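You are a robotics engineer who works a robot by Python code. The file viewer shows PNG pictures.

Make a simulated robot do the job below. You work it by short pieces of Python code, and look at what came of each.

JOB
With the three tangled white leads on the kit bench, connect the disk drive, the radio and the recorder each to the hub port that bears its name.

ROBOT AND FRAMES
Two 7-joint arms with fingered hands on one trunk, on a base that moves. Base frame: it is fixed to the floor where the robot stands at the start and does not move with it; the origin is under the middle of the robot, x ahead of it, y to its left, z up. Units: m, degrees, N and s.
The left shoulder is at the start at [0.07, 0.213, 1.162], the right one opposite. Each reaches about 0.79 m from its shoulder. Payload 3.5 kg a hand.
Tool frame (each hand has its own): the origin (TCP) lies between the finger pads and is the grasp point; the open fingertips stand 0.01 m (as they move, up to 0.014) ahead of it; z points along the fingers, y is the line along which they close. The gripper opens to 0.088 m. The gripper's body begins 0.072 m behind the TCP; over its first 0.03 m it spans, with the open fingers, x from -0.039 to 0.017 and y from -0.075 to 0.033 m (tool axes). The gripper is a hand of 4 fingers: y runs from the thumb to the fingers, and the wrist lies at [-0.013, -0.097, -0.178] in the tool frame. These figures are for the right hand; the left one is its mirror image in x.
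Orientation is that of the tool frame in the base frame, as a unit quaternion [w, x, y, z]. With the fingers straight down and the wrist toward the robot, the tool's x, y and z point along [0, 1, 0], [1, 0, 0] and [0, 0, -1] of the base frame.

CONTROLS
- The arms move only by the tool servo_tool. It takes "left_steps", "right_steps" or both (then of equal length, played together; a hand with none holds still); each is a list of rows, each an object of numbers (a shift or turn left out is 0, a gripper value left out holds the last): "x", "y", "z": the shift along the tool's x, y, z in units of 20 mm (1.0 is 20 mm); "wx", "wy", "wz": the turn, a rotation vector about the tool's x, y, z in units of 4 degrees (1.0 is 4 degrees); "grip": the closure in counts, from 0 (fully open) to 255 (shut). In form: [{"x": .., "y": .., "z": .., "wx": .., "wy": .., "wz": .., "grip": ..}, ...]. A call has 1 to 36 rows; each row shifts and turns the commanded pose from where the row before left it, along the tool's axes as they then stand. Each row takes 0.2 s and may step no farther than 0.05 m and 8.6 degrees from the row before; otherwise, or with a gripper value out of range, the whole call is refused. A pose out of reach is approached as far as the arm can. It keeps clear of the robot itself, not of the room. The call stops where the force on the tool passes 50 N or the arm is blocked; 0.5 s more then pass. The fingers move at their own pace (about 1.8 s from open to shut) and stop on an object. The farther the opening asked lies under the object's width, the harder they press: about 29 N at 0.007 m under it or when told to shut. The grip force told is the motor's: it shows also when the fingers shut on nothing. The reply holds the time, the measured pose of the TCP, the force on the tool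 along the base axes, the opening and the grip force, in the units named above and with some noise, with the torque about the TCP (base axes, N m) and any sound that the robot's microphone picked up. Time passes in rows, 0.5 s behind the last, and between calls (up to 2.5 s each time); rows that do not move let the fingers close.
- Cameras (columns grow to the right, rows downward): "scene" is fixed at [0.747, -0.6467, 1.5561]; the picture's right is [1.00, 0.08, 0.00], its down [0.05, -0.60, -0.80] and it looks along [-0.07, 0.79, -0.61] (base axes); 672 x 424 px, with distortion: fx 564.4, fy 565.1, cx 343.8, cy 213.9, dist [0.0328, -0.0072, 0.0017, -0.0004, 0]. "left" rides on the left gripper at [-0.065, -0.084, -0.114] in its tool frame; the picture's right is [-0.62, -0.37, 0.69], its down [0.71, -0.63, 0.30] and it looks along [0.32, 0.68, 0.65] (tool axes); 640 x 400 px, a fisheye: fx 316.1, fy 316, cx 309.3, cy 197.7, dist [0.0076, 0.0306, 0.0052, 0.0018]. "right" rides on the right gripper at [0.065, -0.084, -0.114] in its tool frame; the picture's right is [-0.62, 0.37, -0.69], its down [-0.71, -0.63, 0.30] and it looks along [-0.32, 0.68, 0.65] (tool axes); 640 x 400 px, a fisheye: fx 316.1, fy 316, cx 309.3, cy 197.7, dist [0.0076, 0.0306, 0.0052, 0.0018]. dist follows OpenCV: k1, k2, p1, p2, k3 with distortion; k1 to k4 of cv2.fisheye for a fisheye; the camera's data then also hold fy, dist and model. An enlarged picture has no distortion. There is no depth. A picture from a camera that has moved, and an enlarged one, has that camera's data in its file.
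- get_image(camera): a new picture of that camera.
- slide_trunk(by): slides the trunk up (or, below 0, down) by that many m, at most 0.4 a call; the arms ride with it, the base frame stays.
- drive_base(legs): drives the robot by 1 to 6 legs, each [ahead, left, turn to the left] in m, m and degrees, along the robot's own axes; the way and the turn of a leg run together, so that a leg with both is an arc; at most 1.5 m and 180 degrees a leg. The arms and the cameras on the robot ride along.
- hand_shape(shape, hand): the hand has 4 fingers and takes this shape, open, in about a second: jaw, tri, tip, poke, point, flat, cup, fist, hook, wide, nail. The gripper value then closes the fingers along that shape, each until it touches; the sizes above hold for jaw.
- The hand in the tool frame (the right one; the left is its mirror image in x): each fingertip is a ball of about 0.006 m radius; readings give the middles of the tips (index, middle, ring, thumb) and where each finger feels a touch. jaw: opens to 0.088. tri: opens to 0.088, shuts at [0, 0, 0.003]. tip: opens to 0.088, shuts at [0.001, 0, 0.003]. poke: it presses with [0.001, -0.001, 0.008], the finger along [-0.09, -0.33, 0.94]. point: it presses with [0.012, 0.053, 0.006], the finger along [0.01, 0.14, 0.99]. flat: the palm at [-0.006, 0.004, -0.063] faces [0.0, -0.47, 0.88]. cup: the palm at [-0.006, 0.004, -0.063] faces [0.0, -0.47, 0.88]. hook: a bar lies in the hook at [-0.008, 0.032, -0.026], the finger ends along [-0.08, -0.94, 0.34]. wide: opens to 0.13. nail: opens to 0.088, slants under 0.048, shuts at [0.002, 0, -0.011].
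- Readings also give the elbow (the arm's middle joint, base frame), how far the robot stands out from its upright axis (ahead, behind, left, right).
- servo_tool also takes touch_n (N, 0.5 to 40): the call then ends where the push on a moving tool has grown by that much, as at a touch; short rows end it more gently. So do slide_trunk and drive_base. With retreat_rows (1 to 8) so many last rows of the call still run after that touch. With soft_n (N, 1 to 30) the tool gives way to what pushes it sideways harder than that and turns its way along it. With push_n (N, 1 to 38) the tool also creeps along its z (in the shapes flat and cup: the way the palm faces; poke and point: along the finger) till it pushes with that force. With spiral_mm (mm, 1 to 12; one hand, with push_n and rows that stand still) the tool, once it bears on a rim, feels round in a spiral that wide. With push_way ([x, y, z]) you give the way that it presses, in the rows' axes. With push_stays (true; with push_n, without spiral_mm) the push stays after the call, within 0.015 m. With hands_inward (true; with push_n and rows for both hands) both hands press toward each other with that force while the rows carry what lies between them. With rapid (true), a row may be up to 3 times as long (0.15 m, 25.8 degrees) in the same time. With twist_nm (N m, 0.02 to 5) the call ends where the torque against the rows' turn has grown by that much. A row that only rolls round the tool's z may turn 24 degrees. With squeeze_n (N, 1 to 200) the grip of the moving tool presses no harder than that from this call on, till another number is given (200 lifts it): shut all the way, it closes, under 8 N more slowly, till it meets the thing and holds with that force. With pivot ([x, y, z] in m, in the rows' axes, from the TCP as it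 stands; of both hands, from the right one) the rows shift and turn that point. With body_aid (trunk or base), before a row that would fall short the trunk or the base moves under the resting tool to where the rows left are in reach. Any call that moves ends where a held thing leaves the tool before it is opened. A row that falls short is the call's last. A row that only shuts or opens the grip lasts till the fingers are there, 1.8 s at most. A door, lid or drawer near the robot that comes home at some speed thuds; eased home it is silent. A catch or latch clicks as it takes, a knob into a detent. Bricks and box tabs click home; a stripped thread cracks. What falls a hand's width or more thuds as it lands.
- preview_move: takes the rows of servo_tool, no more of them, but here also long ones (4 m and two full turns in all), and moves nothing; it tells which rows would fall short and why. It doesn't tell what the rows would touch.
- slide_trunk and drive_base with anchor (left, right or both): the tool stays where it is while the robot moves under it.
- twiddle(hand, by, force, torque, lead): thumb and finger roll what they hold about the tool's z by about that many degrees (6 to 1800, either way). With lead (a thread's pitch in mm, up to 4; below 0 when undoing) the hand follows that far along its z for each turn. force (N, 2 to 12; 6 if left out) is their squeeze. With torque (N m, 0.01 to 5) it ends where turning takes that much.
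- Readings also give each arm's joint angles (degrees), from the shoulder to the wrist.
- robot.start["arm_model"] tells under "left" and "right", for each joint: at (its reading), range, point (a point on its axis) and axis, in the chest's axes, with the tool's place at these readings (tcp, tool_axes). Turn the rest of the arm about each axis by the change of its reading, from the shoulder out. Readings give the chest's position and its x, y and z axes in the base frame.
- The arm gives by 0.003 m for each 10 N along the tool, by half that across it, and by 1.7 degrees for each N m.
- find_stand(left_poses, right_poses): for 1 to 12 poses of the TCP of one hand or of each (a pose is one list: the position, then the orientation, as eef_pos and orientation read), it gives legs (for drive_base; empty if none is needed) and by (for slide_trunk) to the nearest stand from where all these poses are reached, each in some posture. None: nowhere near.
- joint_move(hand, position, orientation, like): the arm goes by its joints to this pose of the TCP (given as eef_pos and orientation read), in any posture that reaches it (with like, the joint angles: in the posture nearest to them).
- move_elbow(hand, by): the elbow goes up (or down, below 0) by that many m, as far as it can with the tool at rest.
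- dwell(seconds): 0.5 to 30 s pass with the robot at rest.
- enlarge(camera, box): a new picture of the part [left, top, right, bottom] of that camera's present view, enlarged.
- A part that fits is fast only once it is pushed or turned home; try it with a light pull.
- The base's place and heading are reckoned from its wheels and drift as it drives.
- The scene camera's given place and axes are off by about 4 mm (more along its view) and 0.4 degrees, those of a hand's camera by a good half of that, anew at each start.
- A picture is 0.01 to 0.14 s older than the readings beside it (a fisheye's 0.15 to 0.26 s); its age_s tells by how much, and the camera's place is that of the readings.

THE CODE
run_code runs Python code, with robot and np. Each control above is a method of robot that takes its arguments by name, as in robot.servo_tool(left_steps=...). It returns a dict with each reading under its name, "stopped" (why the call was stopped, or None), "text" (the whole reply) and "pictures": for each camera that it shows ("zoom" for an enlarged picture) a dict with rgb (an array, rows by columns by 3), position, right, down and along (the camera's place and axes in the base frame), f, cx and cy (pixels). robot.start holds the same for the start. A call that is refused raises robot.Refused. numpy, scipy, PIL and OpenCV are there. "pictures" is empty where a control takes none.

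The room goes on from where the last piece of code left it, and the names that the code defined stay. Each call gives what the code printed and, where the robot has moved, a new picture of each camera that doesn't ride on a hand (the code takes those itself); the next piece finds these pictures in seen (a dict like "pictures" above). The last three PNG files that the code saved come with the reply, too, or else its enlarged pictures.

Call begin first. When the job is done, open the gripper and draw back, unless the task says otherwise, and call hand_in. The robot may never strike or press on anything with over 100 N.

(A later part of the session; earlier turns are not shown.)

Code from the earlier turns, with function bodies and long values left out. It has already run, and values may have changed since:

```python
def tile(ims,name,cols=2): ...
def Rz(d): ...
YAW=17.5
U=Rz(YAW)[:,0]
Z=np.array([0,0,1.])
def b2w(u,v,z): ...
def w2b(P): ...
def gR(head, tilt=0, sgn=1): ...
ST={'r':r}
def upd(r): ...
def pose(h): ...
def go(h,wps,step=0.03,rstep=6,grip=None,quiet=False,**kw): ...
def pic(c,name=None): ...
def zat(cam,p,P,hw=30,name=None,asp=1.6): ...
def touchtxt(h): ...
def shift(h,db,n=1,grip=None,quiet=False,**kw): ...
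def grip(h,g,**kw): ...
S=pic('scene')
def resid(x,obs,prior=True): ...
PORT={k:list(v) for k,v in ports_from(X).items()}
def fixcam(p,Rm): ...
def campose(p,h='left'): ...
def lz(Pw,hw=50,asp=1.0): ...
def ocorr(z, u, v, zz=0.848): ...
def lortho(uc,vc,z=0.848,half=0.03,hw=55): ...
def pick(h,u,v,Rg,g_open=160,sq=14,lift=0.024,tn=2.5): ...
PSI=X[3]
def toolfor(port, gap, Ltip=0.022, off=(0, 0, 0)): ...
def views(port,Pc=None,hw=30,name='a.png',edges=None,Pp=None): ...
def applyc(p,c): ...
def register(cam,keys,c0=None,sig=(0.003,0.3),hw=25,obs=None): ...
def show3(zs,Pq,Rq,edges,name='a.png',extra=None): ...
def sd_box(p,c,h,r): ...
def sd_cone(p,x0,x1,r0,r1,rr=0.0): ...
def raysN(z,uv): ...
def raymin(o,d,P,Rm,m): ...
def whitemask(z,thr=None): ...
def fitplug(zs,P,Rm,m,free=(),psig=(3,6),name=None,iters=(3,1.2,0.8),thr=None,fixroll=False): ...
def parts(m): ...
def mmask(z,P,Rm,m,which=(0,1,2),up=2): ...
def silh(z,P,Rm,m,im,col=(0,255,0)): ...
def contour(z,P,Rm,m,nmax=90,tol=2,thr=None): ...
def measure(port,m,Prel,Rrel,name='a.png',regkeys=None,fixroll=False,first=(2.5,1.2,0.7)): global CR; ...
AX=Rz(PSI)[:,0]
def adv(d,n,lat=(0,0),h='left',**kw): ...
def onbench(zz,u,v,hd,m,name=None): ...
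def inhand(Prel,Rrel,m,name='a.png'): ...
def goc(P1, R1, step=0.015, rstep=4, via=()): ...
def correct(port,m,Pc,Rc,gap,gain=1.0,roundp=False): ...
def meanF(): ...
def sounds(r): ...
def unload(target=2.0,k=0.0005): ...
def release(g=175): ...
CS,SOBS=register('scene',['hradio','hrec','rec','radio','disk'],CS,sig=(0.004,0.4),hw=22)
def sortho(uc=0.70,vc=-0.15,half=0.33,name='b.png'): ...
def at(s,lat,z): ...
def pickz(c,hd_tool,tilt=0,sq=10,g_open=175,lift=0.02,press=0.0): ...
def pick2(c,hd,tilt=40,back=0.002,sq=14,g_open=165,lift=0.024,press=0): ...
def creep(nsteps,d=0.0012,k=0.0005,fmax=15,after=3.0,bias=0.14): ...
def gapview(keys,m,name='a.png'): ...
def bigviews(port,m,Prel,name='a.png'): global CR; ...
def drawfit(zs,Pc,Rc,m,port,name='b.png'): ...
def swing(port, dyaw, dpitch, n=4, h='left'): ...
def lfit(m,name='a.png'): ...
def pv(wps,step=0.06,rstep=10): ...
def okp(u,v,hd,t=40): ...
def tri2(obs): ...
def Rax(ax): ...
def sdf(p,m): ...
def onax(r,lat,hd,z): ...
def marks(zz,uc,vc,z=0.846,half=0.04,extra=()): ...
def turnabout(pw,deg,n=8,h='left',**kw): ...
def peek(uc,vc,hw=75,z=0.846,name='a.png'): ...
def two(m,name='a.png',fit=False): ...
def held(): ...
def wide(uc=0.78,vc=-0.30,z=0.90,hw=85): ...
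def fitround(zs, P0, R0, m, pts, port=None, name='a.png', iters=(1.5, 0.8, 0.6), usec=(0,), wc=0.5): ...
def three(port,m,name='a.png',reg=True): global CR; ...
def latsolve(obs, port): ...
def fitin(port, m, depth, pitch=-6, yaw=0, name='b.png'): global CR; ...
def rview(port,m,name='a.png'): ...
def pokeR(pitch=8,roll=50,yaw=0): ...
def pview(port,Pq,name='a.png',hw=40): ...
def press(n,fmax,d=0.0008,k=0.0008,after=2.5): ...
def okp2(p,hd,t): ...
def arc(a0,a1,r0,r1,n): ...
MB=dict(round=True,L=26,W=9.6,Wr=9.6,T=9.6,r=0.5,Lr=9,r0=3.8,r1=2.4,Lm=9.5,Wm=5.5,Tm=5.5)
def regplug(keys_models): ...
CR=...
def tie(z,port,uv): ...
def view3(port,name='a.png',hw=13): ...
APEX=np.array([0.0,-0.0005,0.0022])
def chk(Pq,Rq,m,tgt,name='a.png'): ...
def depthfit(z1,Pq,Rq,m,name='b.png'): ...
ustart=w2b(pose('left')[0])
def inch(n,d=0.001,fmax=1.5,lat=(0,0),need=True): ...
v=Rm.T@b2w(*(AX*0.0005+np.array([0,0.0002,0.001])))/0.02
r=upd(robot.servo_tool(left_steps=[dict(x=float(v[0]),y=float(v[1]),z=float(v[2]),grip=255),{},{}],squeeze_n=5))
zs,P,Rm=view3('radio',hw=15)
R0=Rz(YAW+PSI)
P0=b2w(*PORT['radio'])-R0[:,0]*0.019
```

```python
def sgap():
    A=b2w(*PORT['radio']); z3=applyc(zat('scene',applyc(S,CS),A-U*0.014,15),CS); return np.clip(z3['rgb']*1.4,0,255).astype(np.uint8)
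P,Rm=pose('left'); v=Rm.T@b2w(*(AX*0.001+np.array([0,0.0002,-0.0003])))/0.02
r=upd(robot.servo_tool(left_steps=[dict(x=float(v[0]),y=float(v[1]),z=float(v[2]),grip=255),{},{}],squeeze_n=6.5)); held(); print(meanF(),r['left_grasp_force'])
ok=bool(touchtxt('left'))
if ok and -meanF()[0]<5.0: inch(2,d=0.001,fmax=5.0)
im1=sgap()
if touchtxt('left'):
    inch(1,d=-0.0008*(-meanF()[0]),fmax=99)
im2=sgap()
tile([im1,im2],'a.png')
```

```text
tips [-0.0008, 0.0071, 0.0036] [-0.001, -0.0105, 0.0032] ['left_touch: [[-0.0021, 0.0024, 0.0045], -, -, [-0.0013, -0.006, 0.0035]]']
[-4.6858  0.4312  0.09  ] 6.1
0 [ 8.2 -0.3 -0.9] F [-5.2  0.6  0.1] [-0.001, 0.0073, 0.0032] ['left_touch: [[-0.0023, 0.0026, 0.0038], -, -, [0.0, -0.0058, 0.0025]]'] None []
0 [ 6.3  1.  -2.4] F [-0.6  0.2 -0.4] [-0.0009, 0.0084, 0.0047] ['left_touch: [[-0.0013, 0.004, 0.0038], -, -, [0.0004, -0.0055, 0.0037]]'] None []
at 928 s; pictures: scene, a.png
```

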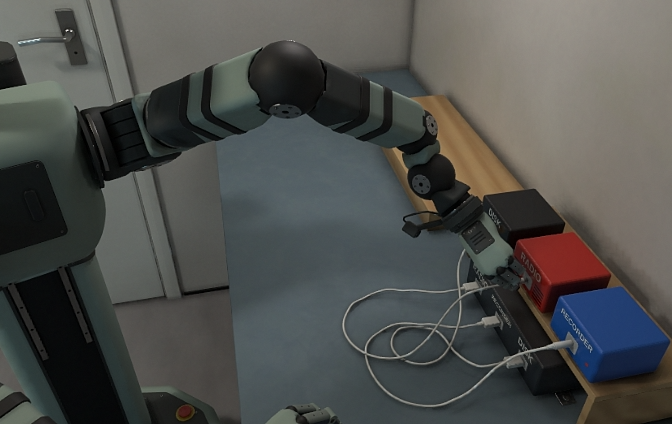

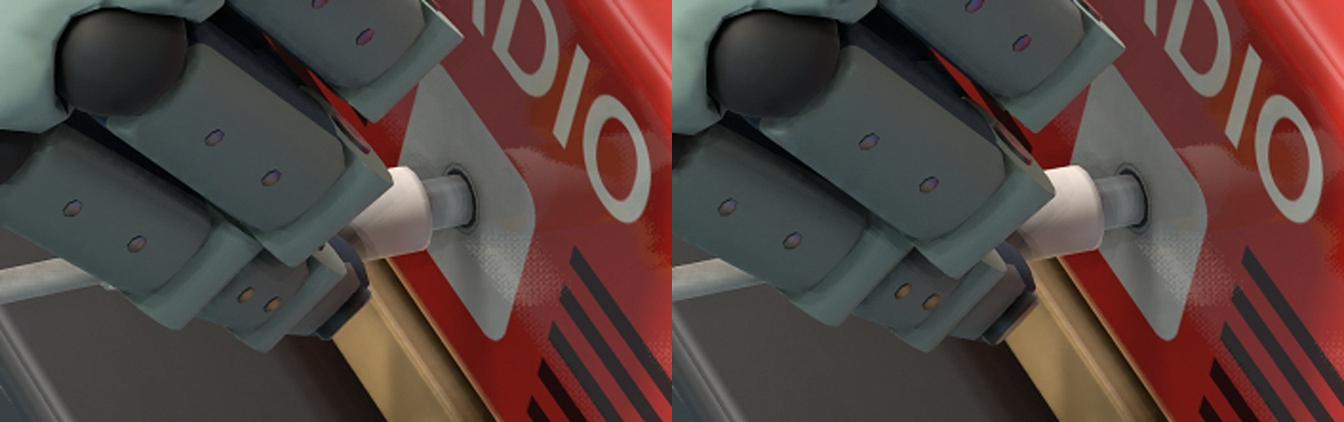

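```python
def off():
    r=ST['r']; t=r.get('left_touch'); 
    import re,ast
    tx=touchtxt('left')
    if not tx: return None
    L=re.findall(r'\[(-?[\d.e-]+), (-?[\d.e-]+), (-?[\d.e-]+)\]',tx[0])
    if len(L)<2: return None
    c=np.array([L[0],L[-1]],float).mean(0); f=np.array([r['left_fingertips'][0],r['left_fingertips'][3]]).mean(0)
    return float((c-f)@np.array([-0.68,0,0.73])*1000)
P,Rm=pose('left'); v=Rm.T@b2w(*(AX*0.002+np.array([0,0.0,0.0002])))/0.02
r=upd(robot.servo_tool(left_steps=[dict(x=float(v[0]),y=float(v[1]),z=float(v[2]),grip=255)]*2+[{},{}],squeeze_n=9)); held(); print(meanF(),r['left_grasp_force'],off())
for i in range(6):
    o=off()
    if o is None or o>1.8 or -meanF()[0]>8.0 or sounds(ST['r']): break
    F=meanF(); inch(1,d=0.0012,fmax=99,lat=np.clip(F[1:]*0.0005,-0.0005,0.0005)); print('   off',off(),ST['r']['left_grasp_force'])
zs,P,Rm=view3('radio',hw=15)
```

```text
tips [-0.0007, 0.0068, 0.0043] [-0.0015, -0.0085, 0.0023] ['left_touch: [[-0.0022, 0.0028, 0.0039], -, -, [-0.0013, -0.0066, 0.0038]]']
[-2.9147  0.5549  0.18  ] 8.3 0.8435
0 [ 8.8  0.5 -1.6] F [-5.   1.1 -0. ] [-0.0022, 0.0069, 0.0038] ['left_touch: [[-0.0027, 0.0029, 0.0038], -, -, [-0.0027, -0.006, 0.0038]]'] None []
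   off 1.1255000000000002 8.7
0 [ 9.1  0.9 -1.4] F [-5.3  0.6 -0. ] [-0.0022, 0.0069, 0.0038] ['left_touch: [[-0.0034, 0.0045, 0.0042], -, -, [-0.0021, -0.0041, 0.0044]]'] None []
   off 1.5245 9.0
0 [ 9.7  0.5 -1.3] F [-7.   0.6  0.1] [-0.0022, 0.0069, 0.0038] ['left_touch: [[-0.0034, 0.0042, 0.003], -, -, [-0.0016, -0.0047, 0.004]]'] None []
   off 0.8559999999999998 8.6
0 [10.3  0.8 -1. ] F [-7.5  0.4 -0. ] [-0.0022, 0.0069, 0.0038] ['left_touch: [[-0.0036, 0.0037, 0.0035], -, -, [-0.002, -0.0051, 0.0043]]'] None []
   off 1.3519999999999994 8.9
0 [10.4  1.1  0.3] F [-7.8  0.1  0.4] [-0.0022, 0.0069, 0.0038] ['left_touch: [[-0.0036, 0.0045, 0.004], -, -, [-0.0023, -0.0045, 0.0033]]'] None []
   off 0.35750000000000004 9.1
0 [11.9  1.1  0.3] F [-9.3  0.1  0.1] [-0.0022, 0.0069, 0.0038] ['left_touch: [[-0.0031, 0.0039, 0.0041], -, -, [-0.0036, -0.0048, 0.004]]'] None []
   off 1.8114999999999994 9.4
at 935 s; pictures: scene, a.png
```

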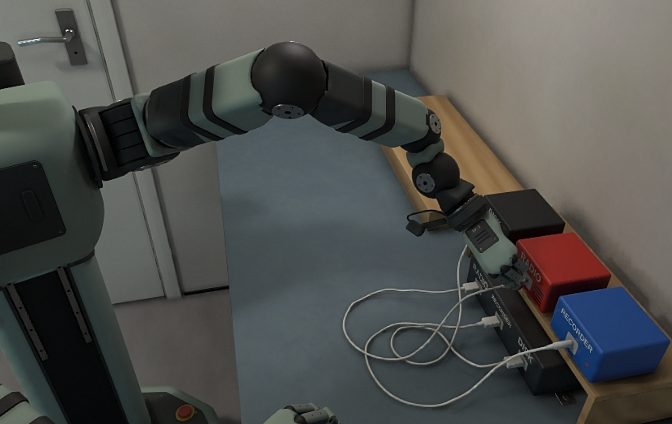

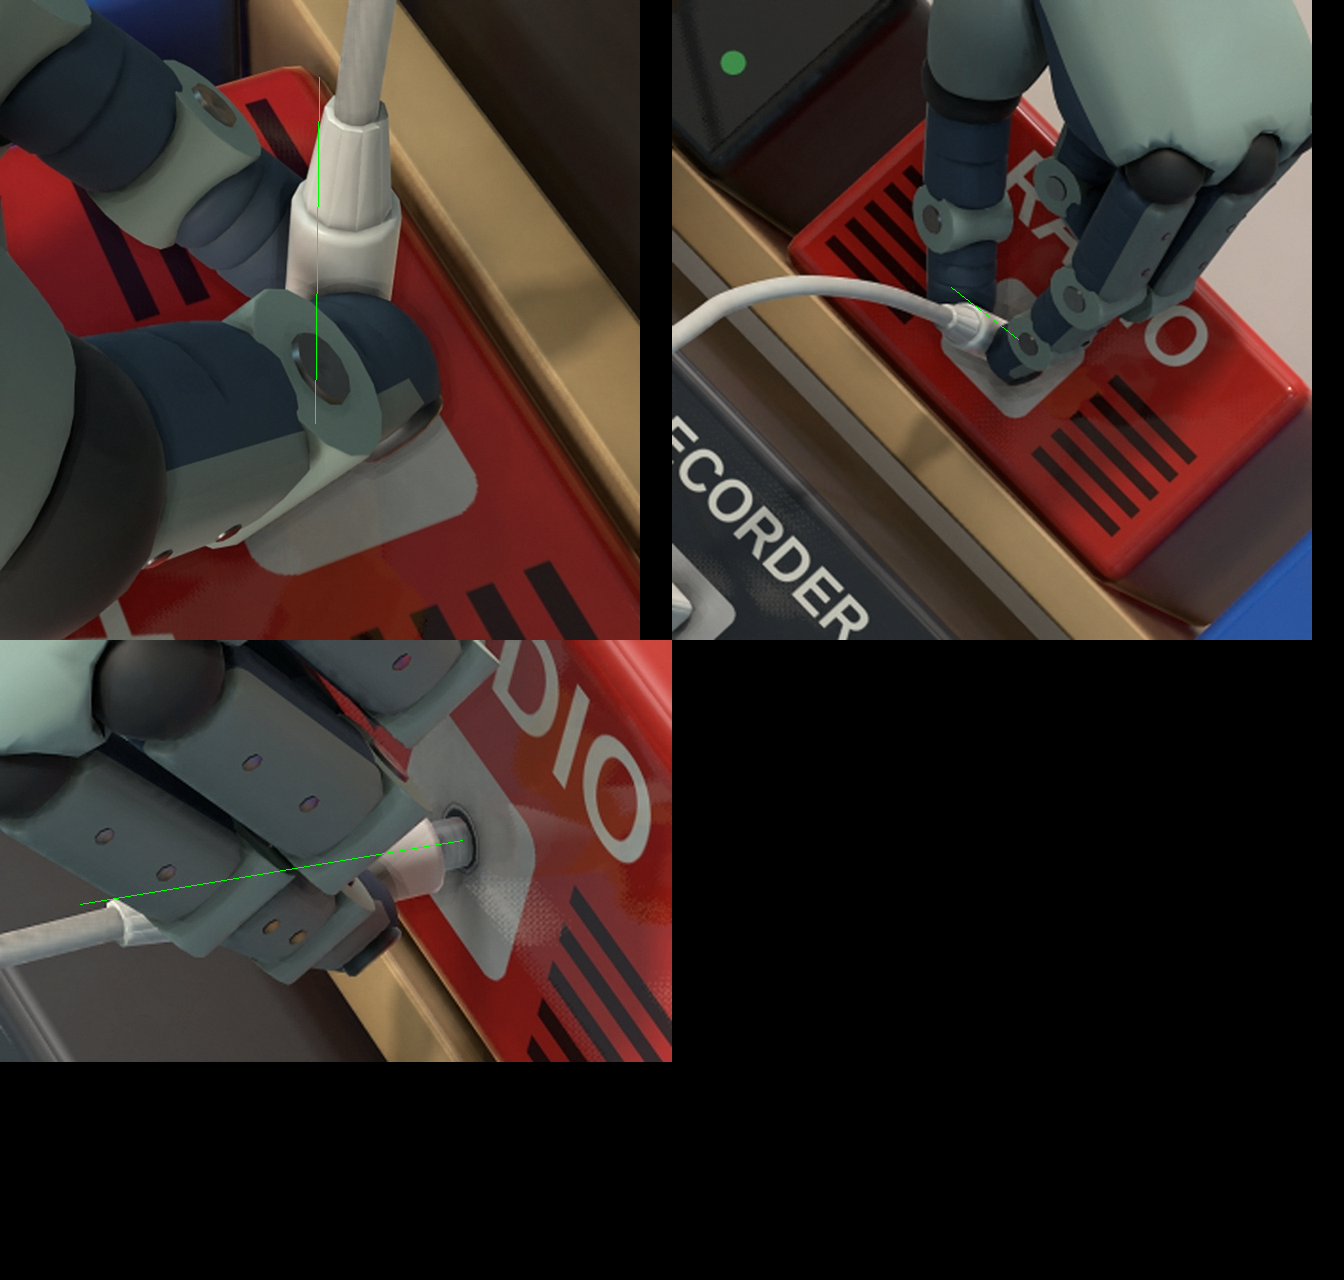

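```python
inch(1,d=-0.0068,fmax=99)
r=upd(robot.servo_tool(left_steps=[{'grip':232},{'grip':220},{'grip':205},{},{}],squeeze_n=3)); held(); print(sounds(r))
shift('left',(-0.004,0,0.02),n=4,touch_n=2)
go('left',[(b2w(0.85,-0.27,1.02),gR(0,55))],step=0.015)
r=upd(robot.hand_shape(shape='poke',hand='left')); upd(robot.dwell(seconds=1.5)); print(ST['r']['left_fingertips'])
tile([sgap()],'a.png')
TIPC=np.array(ST['r']['left_fingertips'][0])
rear=b2w(*PORT['radio'])-Rz(YAW+PSI)[:,0]*0.039-Z*0.003
for roll in (40,55,70):
    Rg=pokeR(8,roll); Pt=rear-Rg@TIPC
    print(roll,'cam',w2b(Pt+Rg@np.array([-0.065,-0.084,-0.114])),'wrist',w2b(Pt+Rg@np.array([0.013,-0.097,-0.178])))
    pv([(Pt+b2w(-0.05,0,0.05),Rg),(Pt-U*0.02,Rg),(Pt+U*0.015,Rg)])
```

```text
0 [10.   2.6 -1.9] F [-1.8 -1.1  0.3] [-0.0008, 0.0075, 0.0039] ['left_touch: [[-0.0016, 0.0044, 0.0039], -, -, [-0.0018, -0.0046, 0.0036]]'] None []
  tips [0.0002, 0.0152, 0.0039] [0.0004, -0.0156, 0.0018] []
[]
t=939.1 left b=[ 0.9137 -0.2726  0.9757] F=[-0.1, -0.2, 0.3] mean=None open=0.0175 gf=0.1 q=[128.  22. -63.  90. -54.  20. -64.] stop=None
t=940.8 left b=[ 0.8513 -0.2702  1.0211] F=[-0.8, -0.2, 0.7] mean=None open=0.0175 gf=0.0 q=[133.   6. -65. 115. -51.  35. -73.] stop=None
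   err mm [ 1.3 -0.2  1.1] deg 0.18
[[-0.0016, 0.0001, 0.0019], [0.007, -0.0029, -0.0404], [0.0213, -0.0055, -0.0452], [-0.0051, -0.0033, -0.0344]]
40 cam [ 0.8172 -0.1474  0.9994] wrist [ 0.7811 -0.1782  1.0894]
    7 every row is in reach
55 cam [ 0.8218 -0.1611  1.0302] wrist [ 0.7846 -0.2127  1.1096]
    8 every row is in reach
70 cam [ 0.8259 -0.1824  1.0564] wrist [ 0.7868 -0.2513  1.1203]
    10 every row is in reach
at 944 s; pictures: scene, a.png
```

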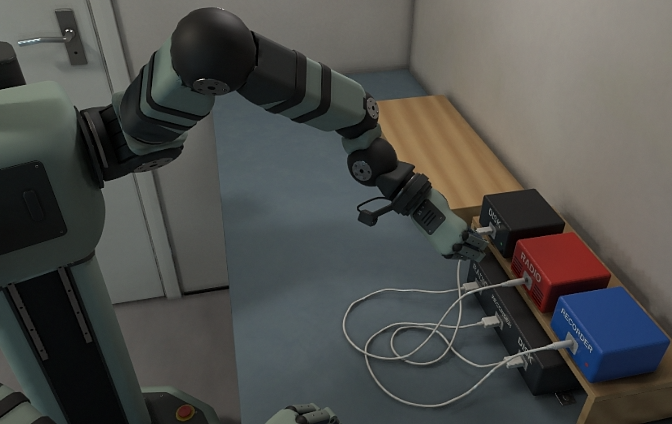

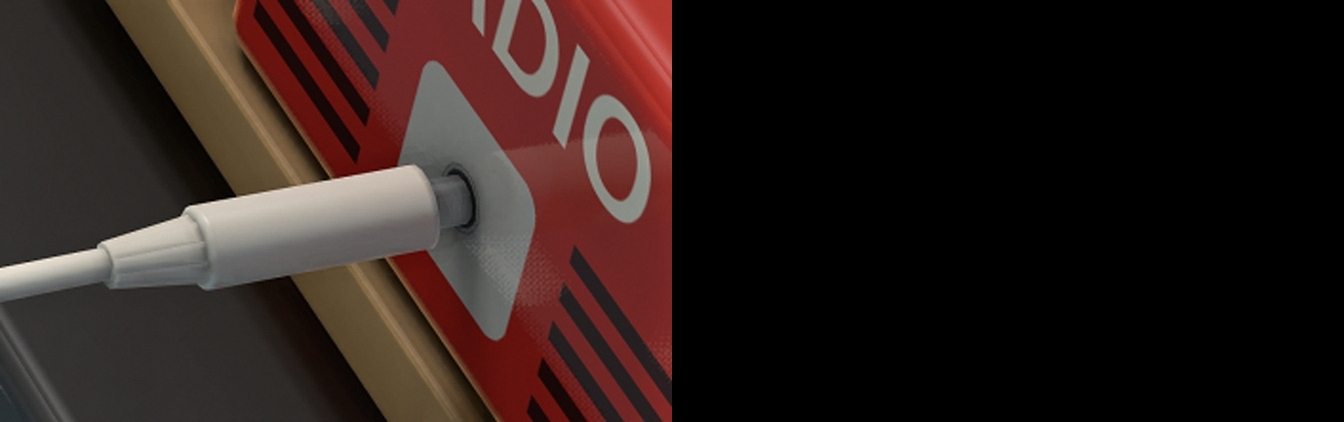

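```python
r=upd(robot.hand_shape(shape='tip',hand='left')); grip('left',205)
Rg=gR(PSI,48); Rp=Rz(YAW+PSI); A=b2w(*PORT['radio'])
tgt=A-Rp[:,0]*0.0355-Z*0.001; Pt=tgt-Rg@APEX
go('left',[(Pt+b2w(-0.01,0,0.04),Rg),(Pt+Z*0.016,Rg)],step=0.012); upd(robot.dwell(seconds=0.5))
P0=A-Rp[:,0]*0.0173
z1=lz(P0,55); P,Rm=z1['tool']; z2=applyc(zat('right',applyc(pic('right'),CR),P0,10,asp=1.0),CR); z3=applyc(zat('scene',applyc(S,CS),P0,18),CS)
zs=[z1,z2,z3]
Pc,Rc=fitround(zs,P0,Rp,MB,[],'radio',usec=(0,2),iters=(2,1,0.6))
```

```text
t=947.1 left b=[ 0.8507 -0.2706  1.0196] F=[0.1, -0.3, -0.3] mean=[-0.11, -0.03, 0.15] open=0.0164 gf=0.0 q=[133.   6. -65. 115. -51.  35. -73.] stop=None
[[0.0002, 0.0139, 0.0029], [0.0074, -0.0033, -0.0385], [0.0204, -0.0064, -0.0469], [0.0, -0.0159, 0.0028]] []
t=949.1 left b=[ 0.9026 -0.2697  0.9712] F=[0.7, -0.4, 0.6] mean=None open=0.016 gf=0.0 q=[127.  17. -62.  99. -49.  29. -65.] stop=None
   err mm [0.4 1.7 0.9] deg 0.54
plug [ 0.9221 -0.2687  0.9516] yaw -2.2 pitch(down+) -3.7 res []
tip-port (along,left,up) [ 5.3  0.5 -0.7]
at 950 s; pictures: scene, a.png
```

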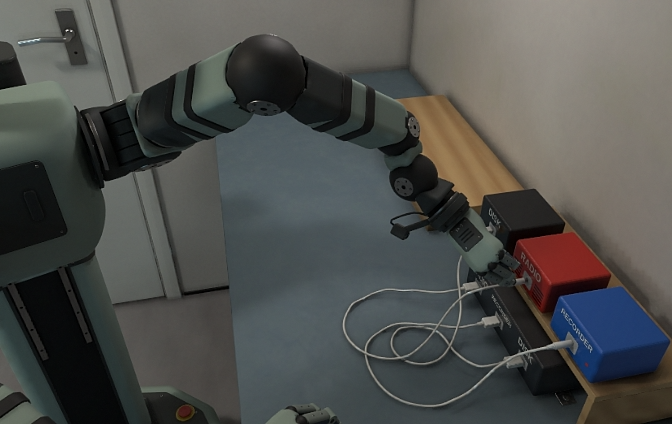

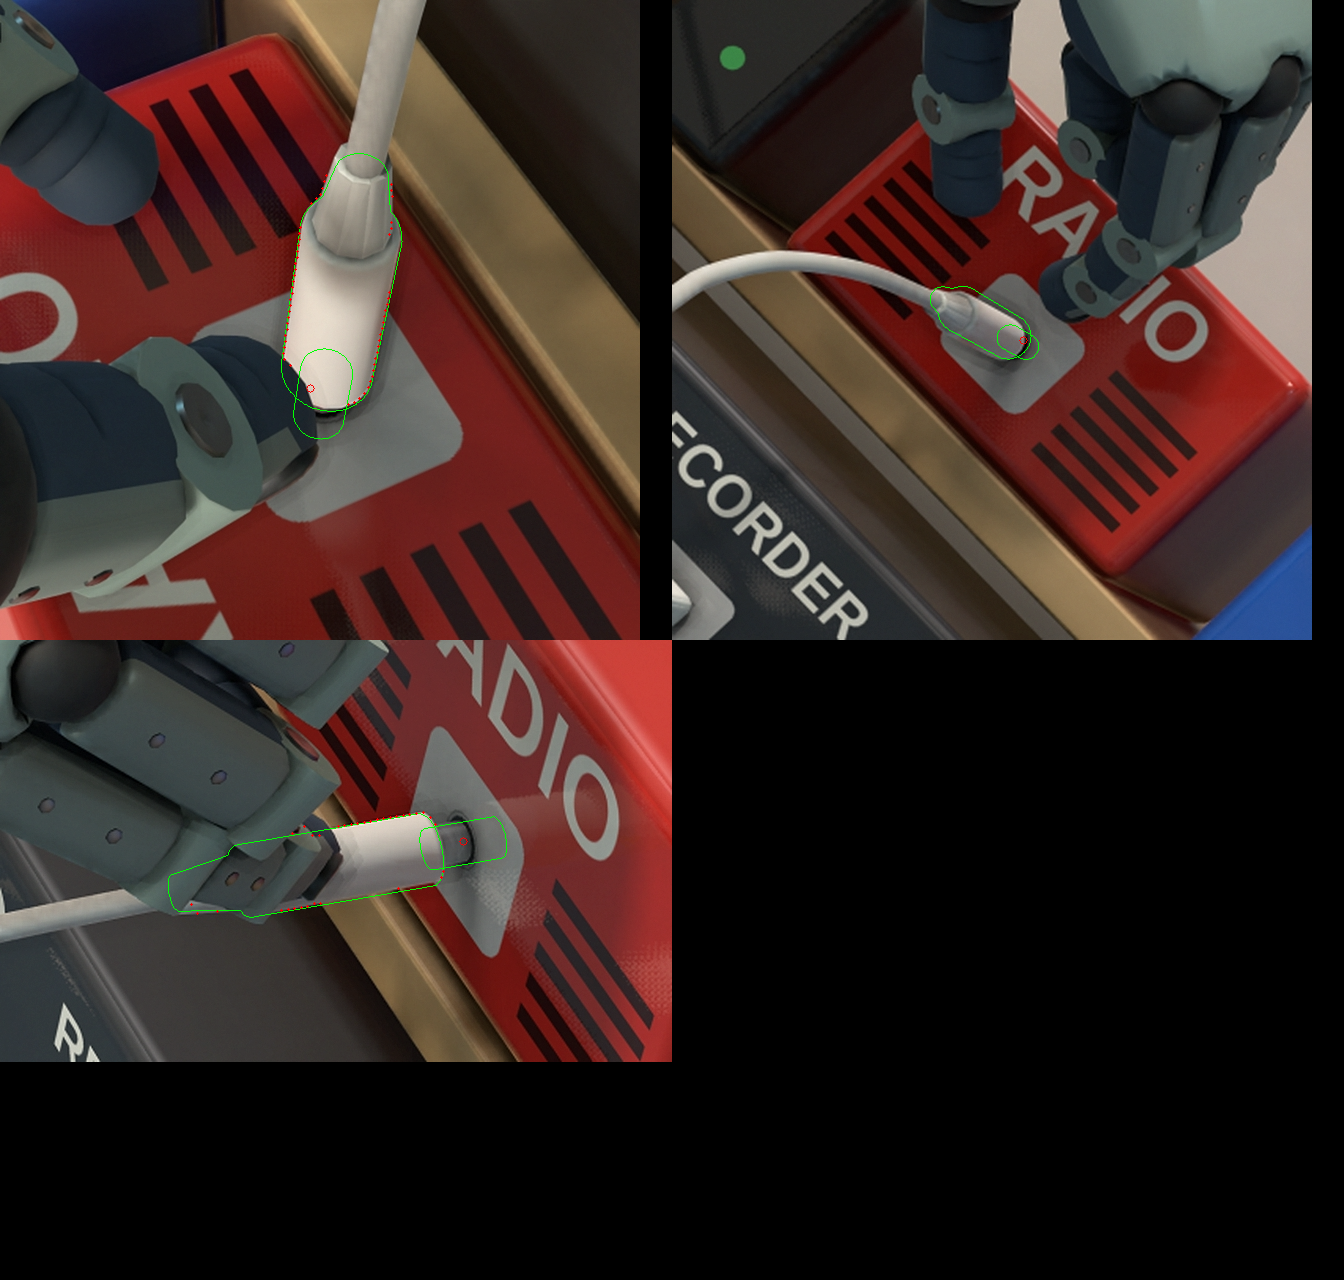

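```python
PcB,RcB=Pc.copy(),Rc.copy(); tgt=PcB-RcB[:,0]*0.018
d=tgt-Z*0.0005-(P+Rm@APEX); print(w2b(d)*1000)
shift('left',w2b(d),n=6,touch_n=1.5); upd(robot.dwell(seconds=0.5)); print(touchtxt('left'))
zs,P,Rm=chk(PcB,RcB,MB,tgt)
Pc,Rc,s=depthfit(zs[0],PcB,RcB,MB)
```

```text
[ -0.124    0.8984 -19.2235]
t=951.2 left b=[ 0.9008 -0.2694  0.954 ] F=[-0.1, 0.5, -0.6] mean=None open=0.016 gf=0.1 q=[125.  19. -60.  98. -48.  31. -66.] stop=None
[]
target in tool [-0.6 -1.5  2.5]
plug [ 0.9216 -0.27    0.9521] yaw,pitch(down+),roll [-0.2 -2.5 -0. ] {}
centre in tool [12.3  0.7 14.3] axis [0.699 0.015 0.715]  depth of axis above pad apex (mm, + = deep) 0.69
at 952 s; pictures: scene, a.png, b.png
```

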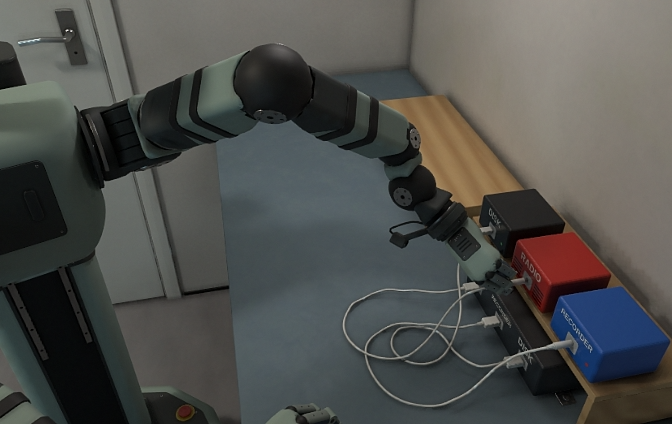

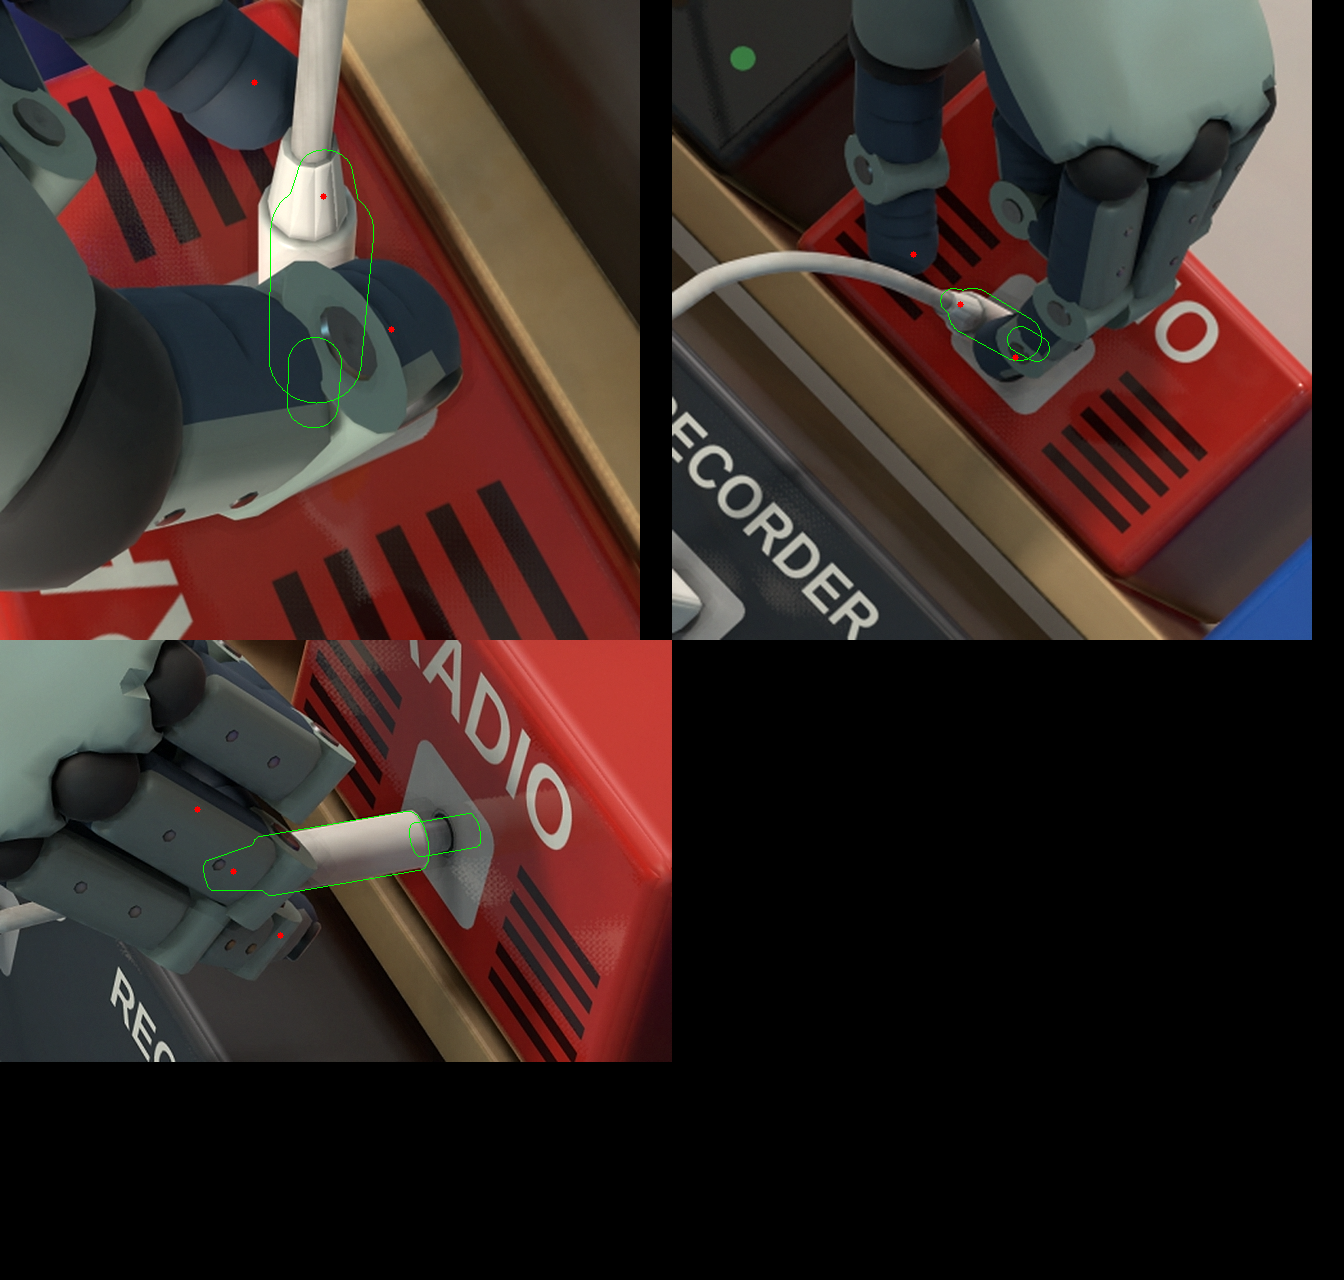

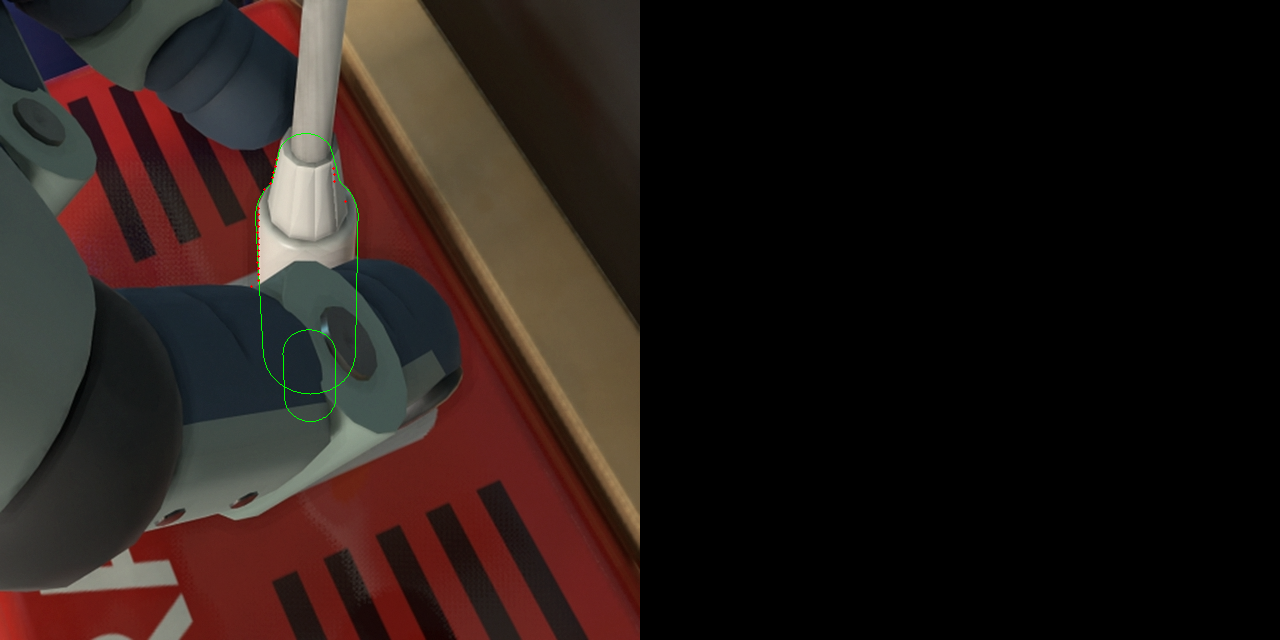

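```python
print(w2b(pose('left')[0]))
view3('radio',hw=15)
```

```text
[ 0.9006 -0.2692  0.9539]
at 952 s; pictures: a.png
```

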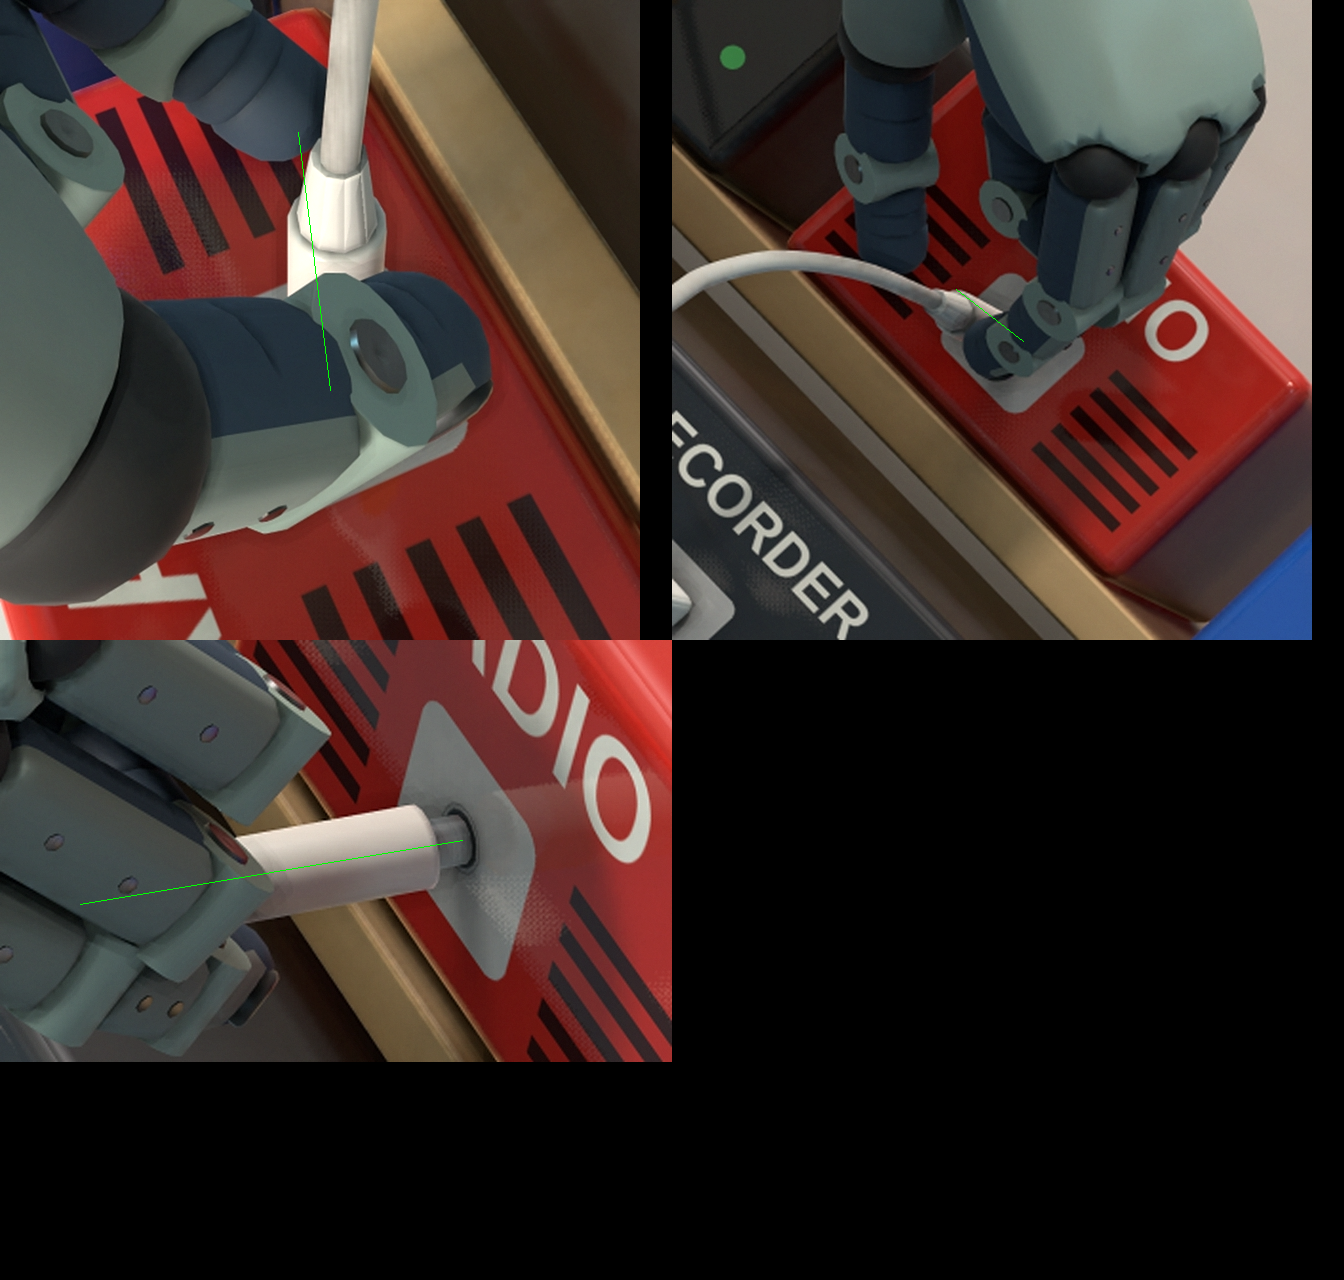

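```python
r=grip('left',255,squeeze_n=6); held(); print(off(), meanF())
zs=view3('radio',hw=15)
```

```text
t=953.6 left b=[ 0.9008 -0.2699  0.9537] F=[-0.7, -0.3, 0.5] mean=[-0.15, -0.62, 0.31] open=0.0 gf=2.8 q=[125.  19. -60.  98. -48.  31. -66.] stop=None
[[-0.0013, 0.0078, 0.0043], [0.0067, -0.0032, -0.0461], [0.0212, -0.0047, -0.0518], [-0.0009, -0.0069, 0.0034]] ['left_touch: [[-0.0004, 0.0039, 0.0055], -, -, [-0.0013, -0.0026, 0.0038]]']
  tips [-0.0013, 0.0078, 0.0043] [-0.0009, -0.0069, 0.0034] ['left_touch: [[-0.0004, 0.0039, 0.0055], -, -, [-0.0013, -0.0026, 0.0038]]']
0.4139999999999997 [-0.3392 -0.5402  0.31  ]
at 954 s; pictures: scene, a.png
```

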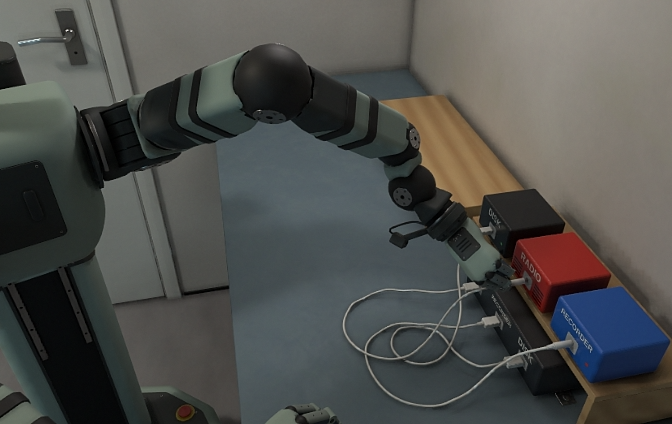

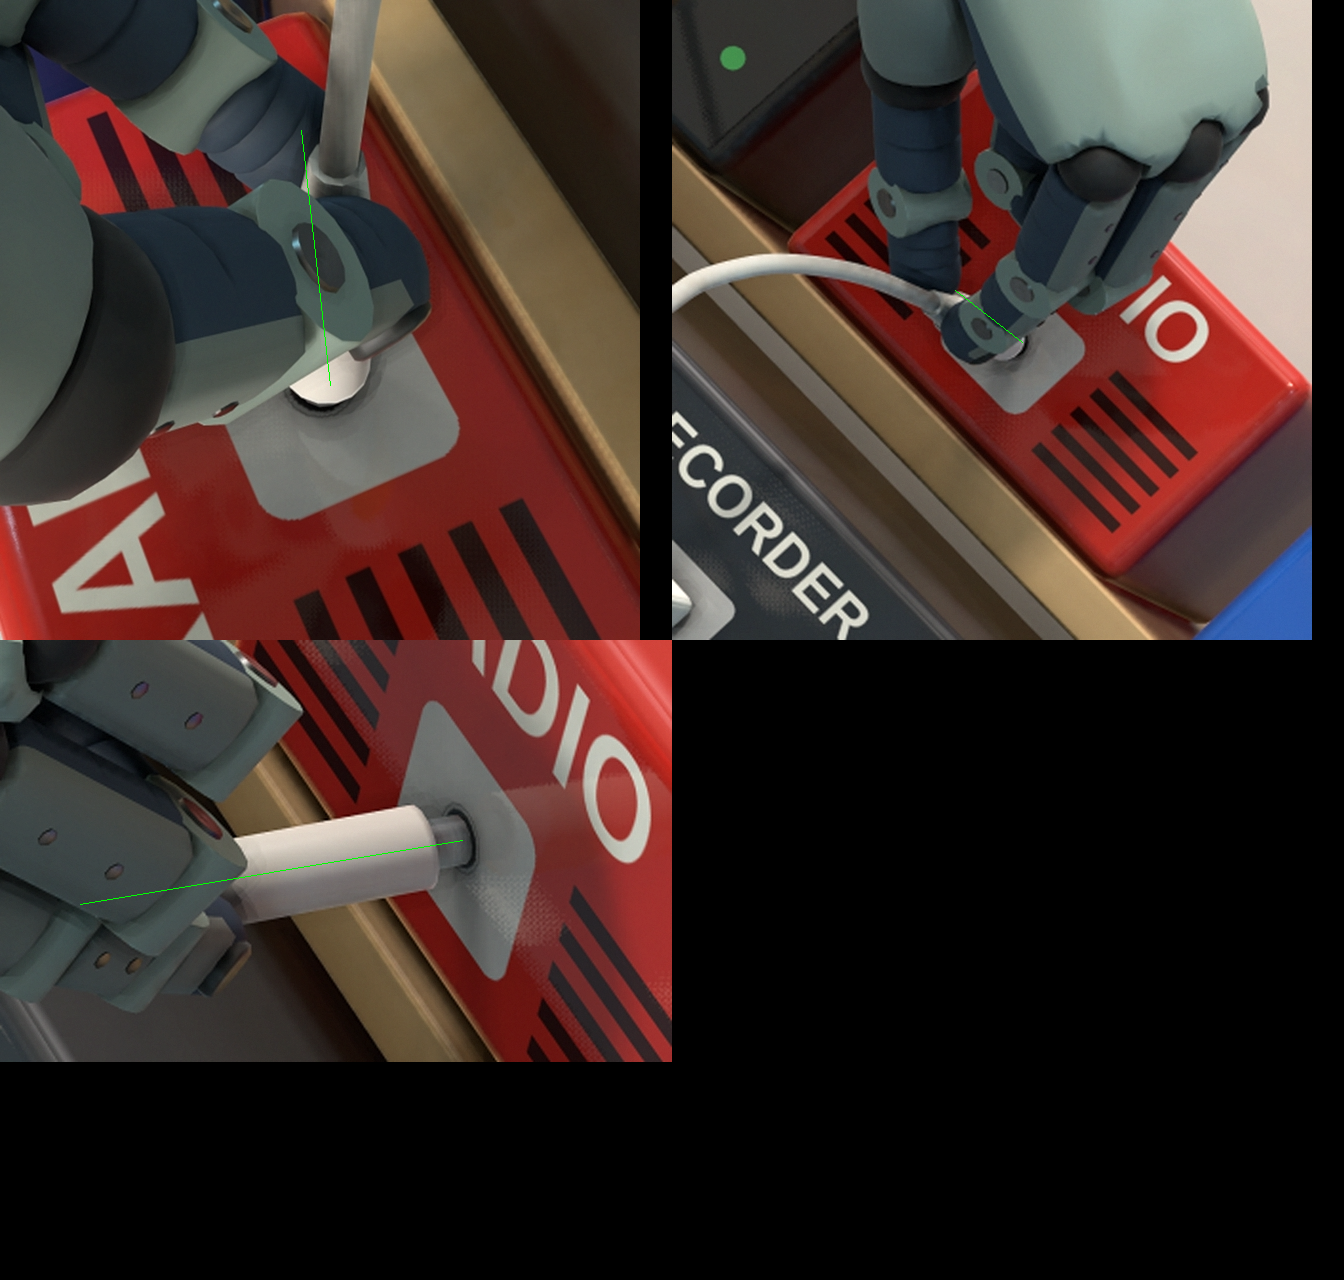

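```python
ustart=w2b(pose('left')[0])
inch(1,d=0.0,fmax=99,lat=(-0.0012,0.0012)); print(off())
r=grip('left',255,squeeze_n=9); held(); print(off(), meanF())
zs=view3('radio',hw=15)
```

```text
0 [ 0.4 -1.1  0.3] F [-1.2  0.3  0. ] [-0.0018, 0.0076, 0.0044] ['left_touch: [[-0.0016, 0.0038, 0.0049], -, -, [-0.0013, -0.0034, 0.0057]]'] None []
1.09
t=955.2 left b=[ 0.9011 -0.2712  0.9543] F=[-1.8, -0.9, 0.2] mean=[-1.61, 0.17, -0.15] open=0.0 gf=4.3 q=[125.  18. -60.  98. -48.  31. -66.] stop=None
[[-0.0018, 0.0076, 0.0044], [0.0072, -0.0022, -0.0457], [0.0212, -0.0047, -0.0518], [-0.0009, -0.0069, 0.0034]] ['left_touch: [[-0.0005, 0.0035, 0.0047], -, -, [-0.0016, -0.0032, 0.0049]]']
  tips [-0.0018, 0.0076, 0.0044] [-0.0009, -0.0069, 0.0034] ['left_touch: [[-0.0005, 0.0035, 0.0047], -, -, [-0.0016, -0.0032, 0.0049]]']
0.4530000000000005 [-1.4726  0.6727 -0.15  ]
at 955 s; pictures: scene, a.png
```

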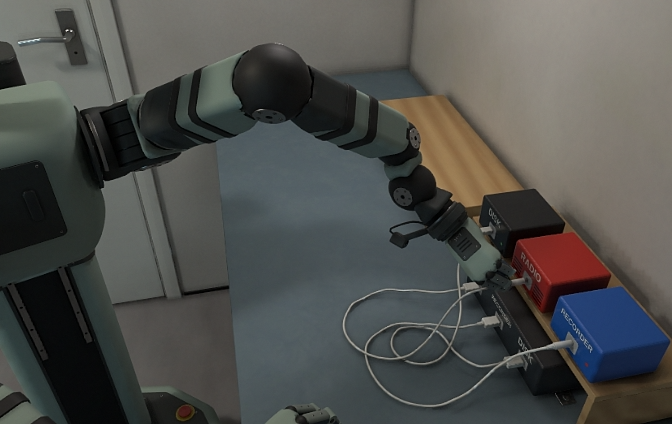

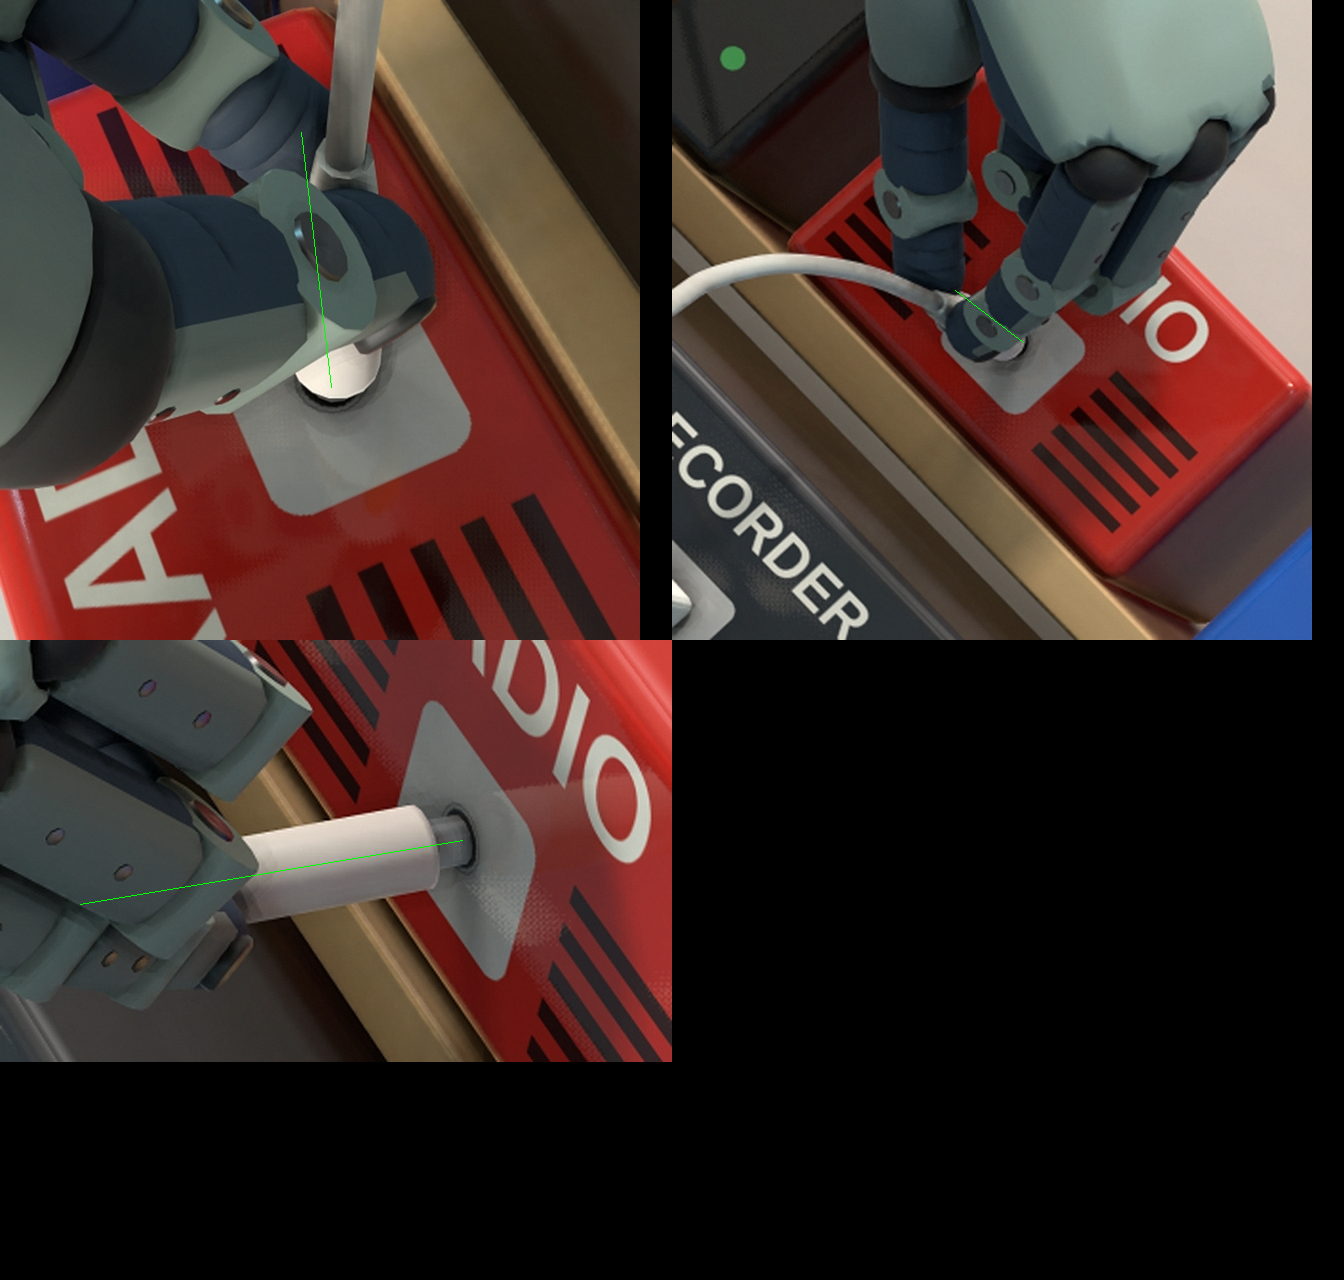

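```python
r=grip('left',255,squeeze_n=12); print(off())
for i in range(8):
    F=meanF(); lat=np.clip(F[1:]*0.0004*(np.abs(F[1:])>0.7),-0.0006,0.0006)
    ok=inch(1,d=0.0012,fmax=99,lat=lat); o=off(); print('    off',o)
    if not ok or -meanF()[0]>12 or (o is not None and abs(o)>2.5): break
zs=view3('radio',hw=15)
```

```text
t=955.9 left b=[ 0.9012 -0.2714  0.9545] F=[-1.8, -0.3, 0.4] mean=[-1.2, -0.12, 0.32] open=0.0 gf=6.0 q=[125.  18. -60.  98. -48.  31. -66.] stop=None
[[-0.0021, 0.0065, 0.0045], [0.0067, -0.0022, -0.0478], [0.0203, -0.0038, -0.0539], [-0.0009, -0.0069, 0.0034]] ['left_touch: [[-0.0022, 0.003, 0.0055], -, -, [0.0001, -0.0034, 0.0047]]']
0.5335000000000006
0 [ 1.6 -1.7  3. ] F [-2.9 -0.3  0.7] [-0.0018, 0.0038, 0.0024] [] None []
    off None
at 957 s; pictures: scene, a.png
```

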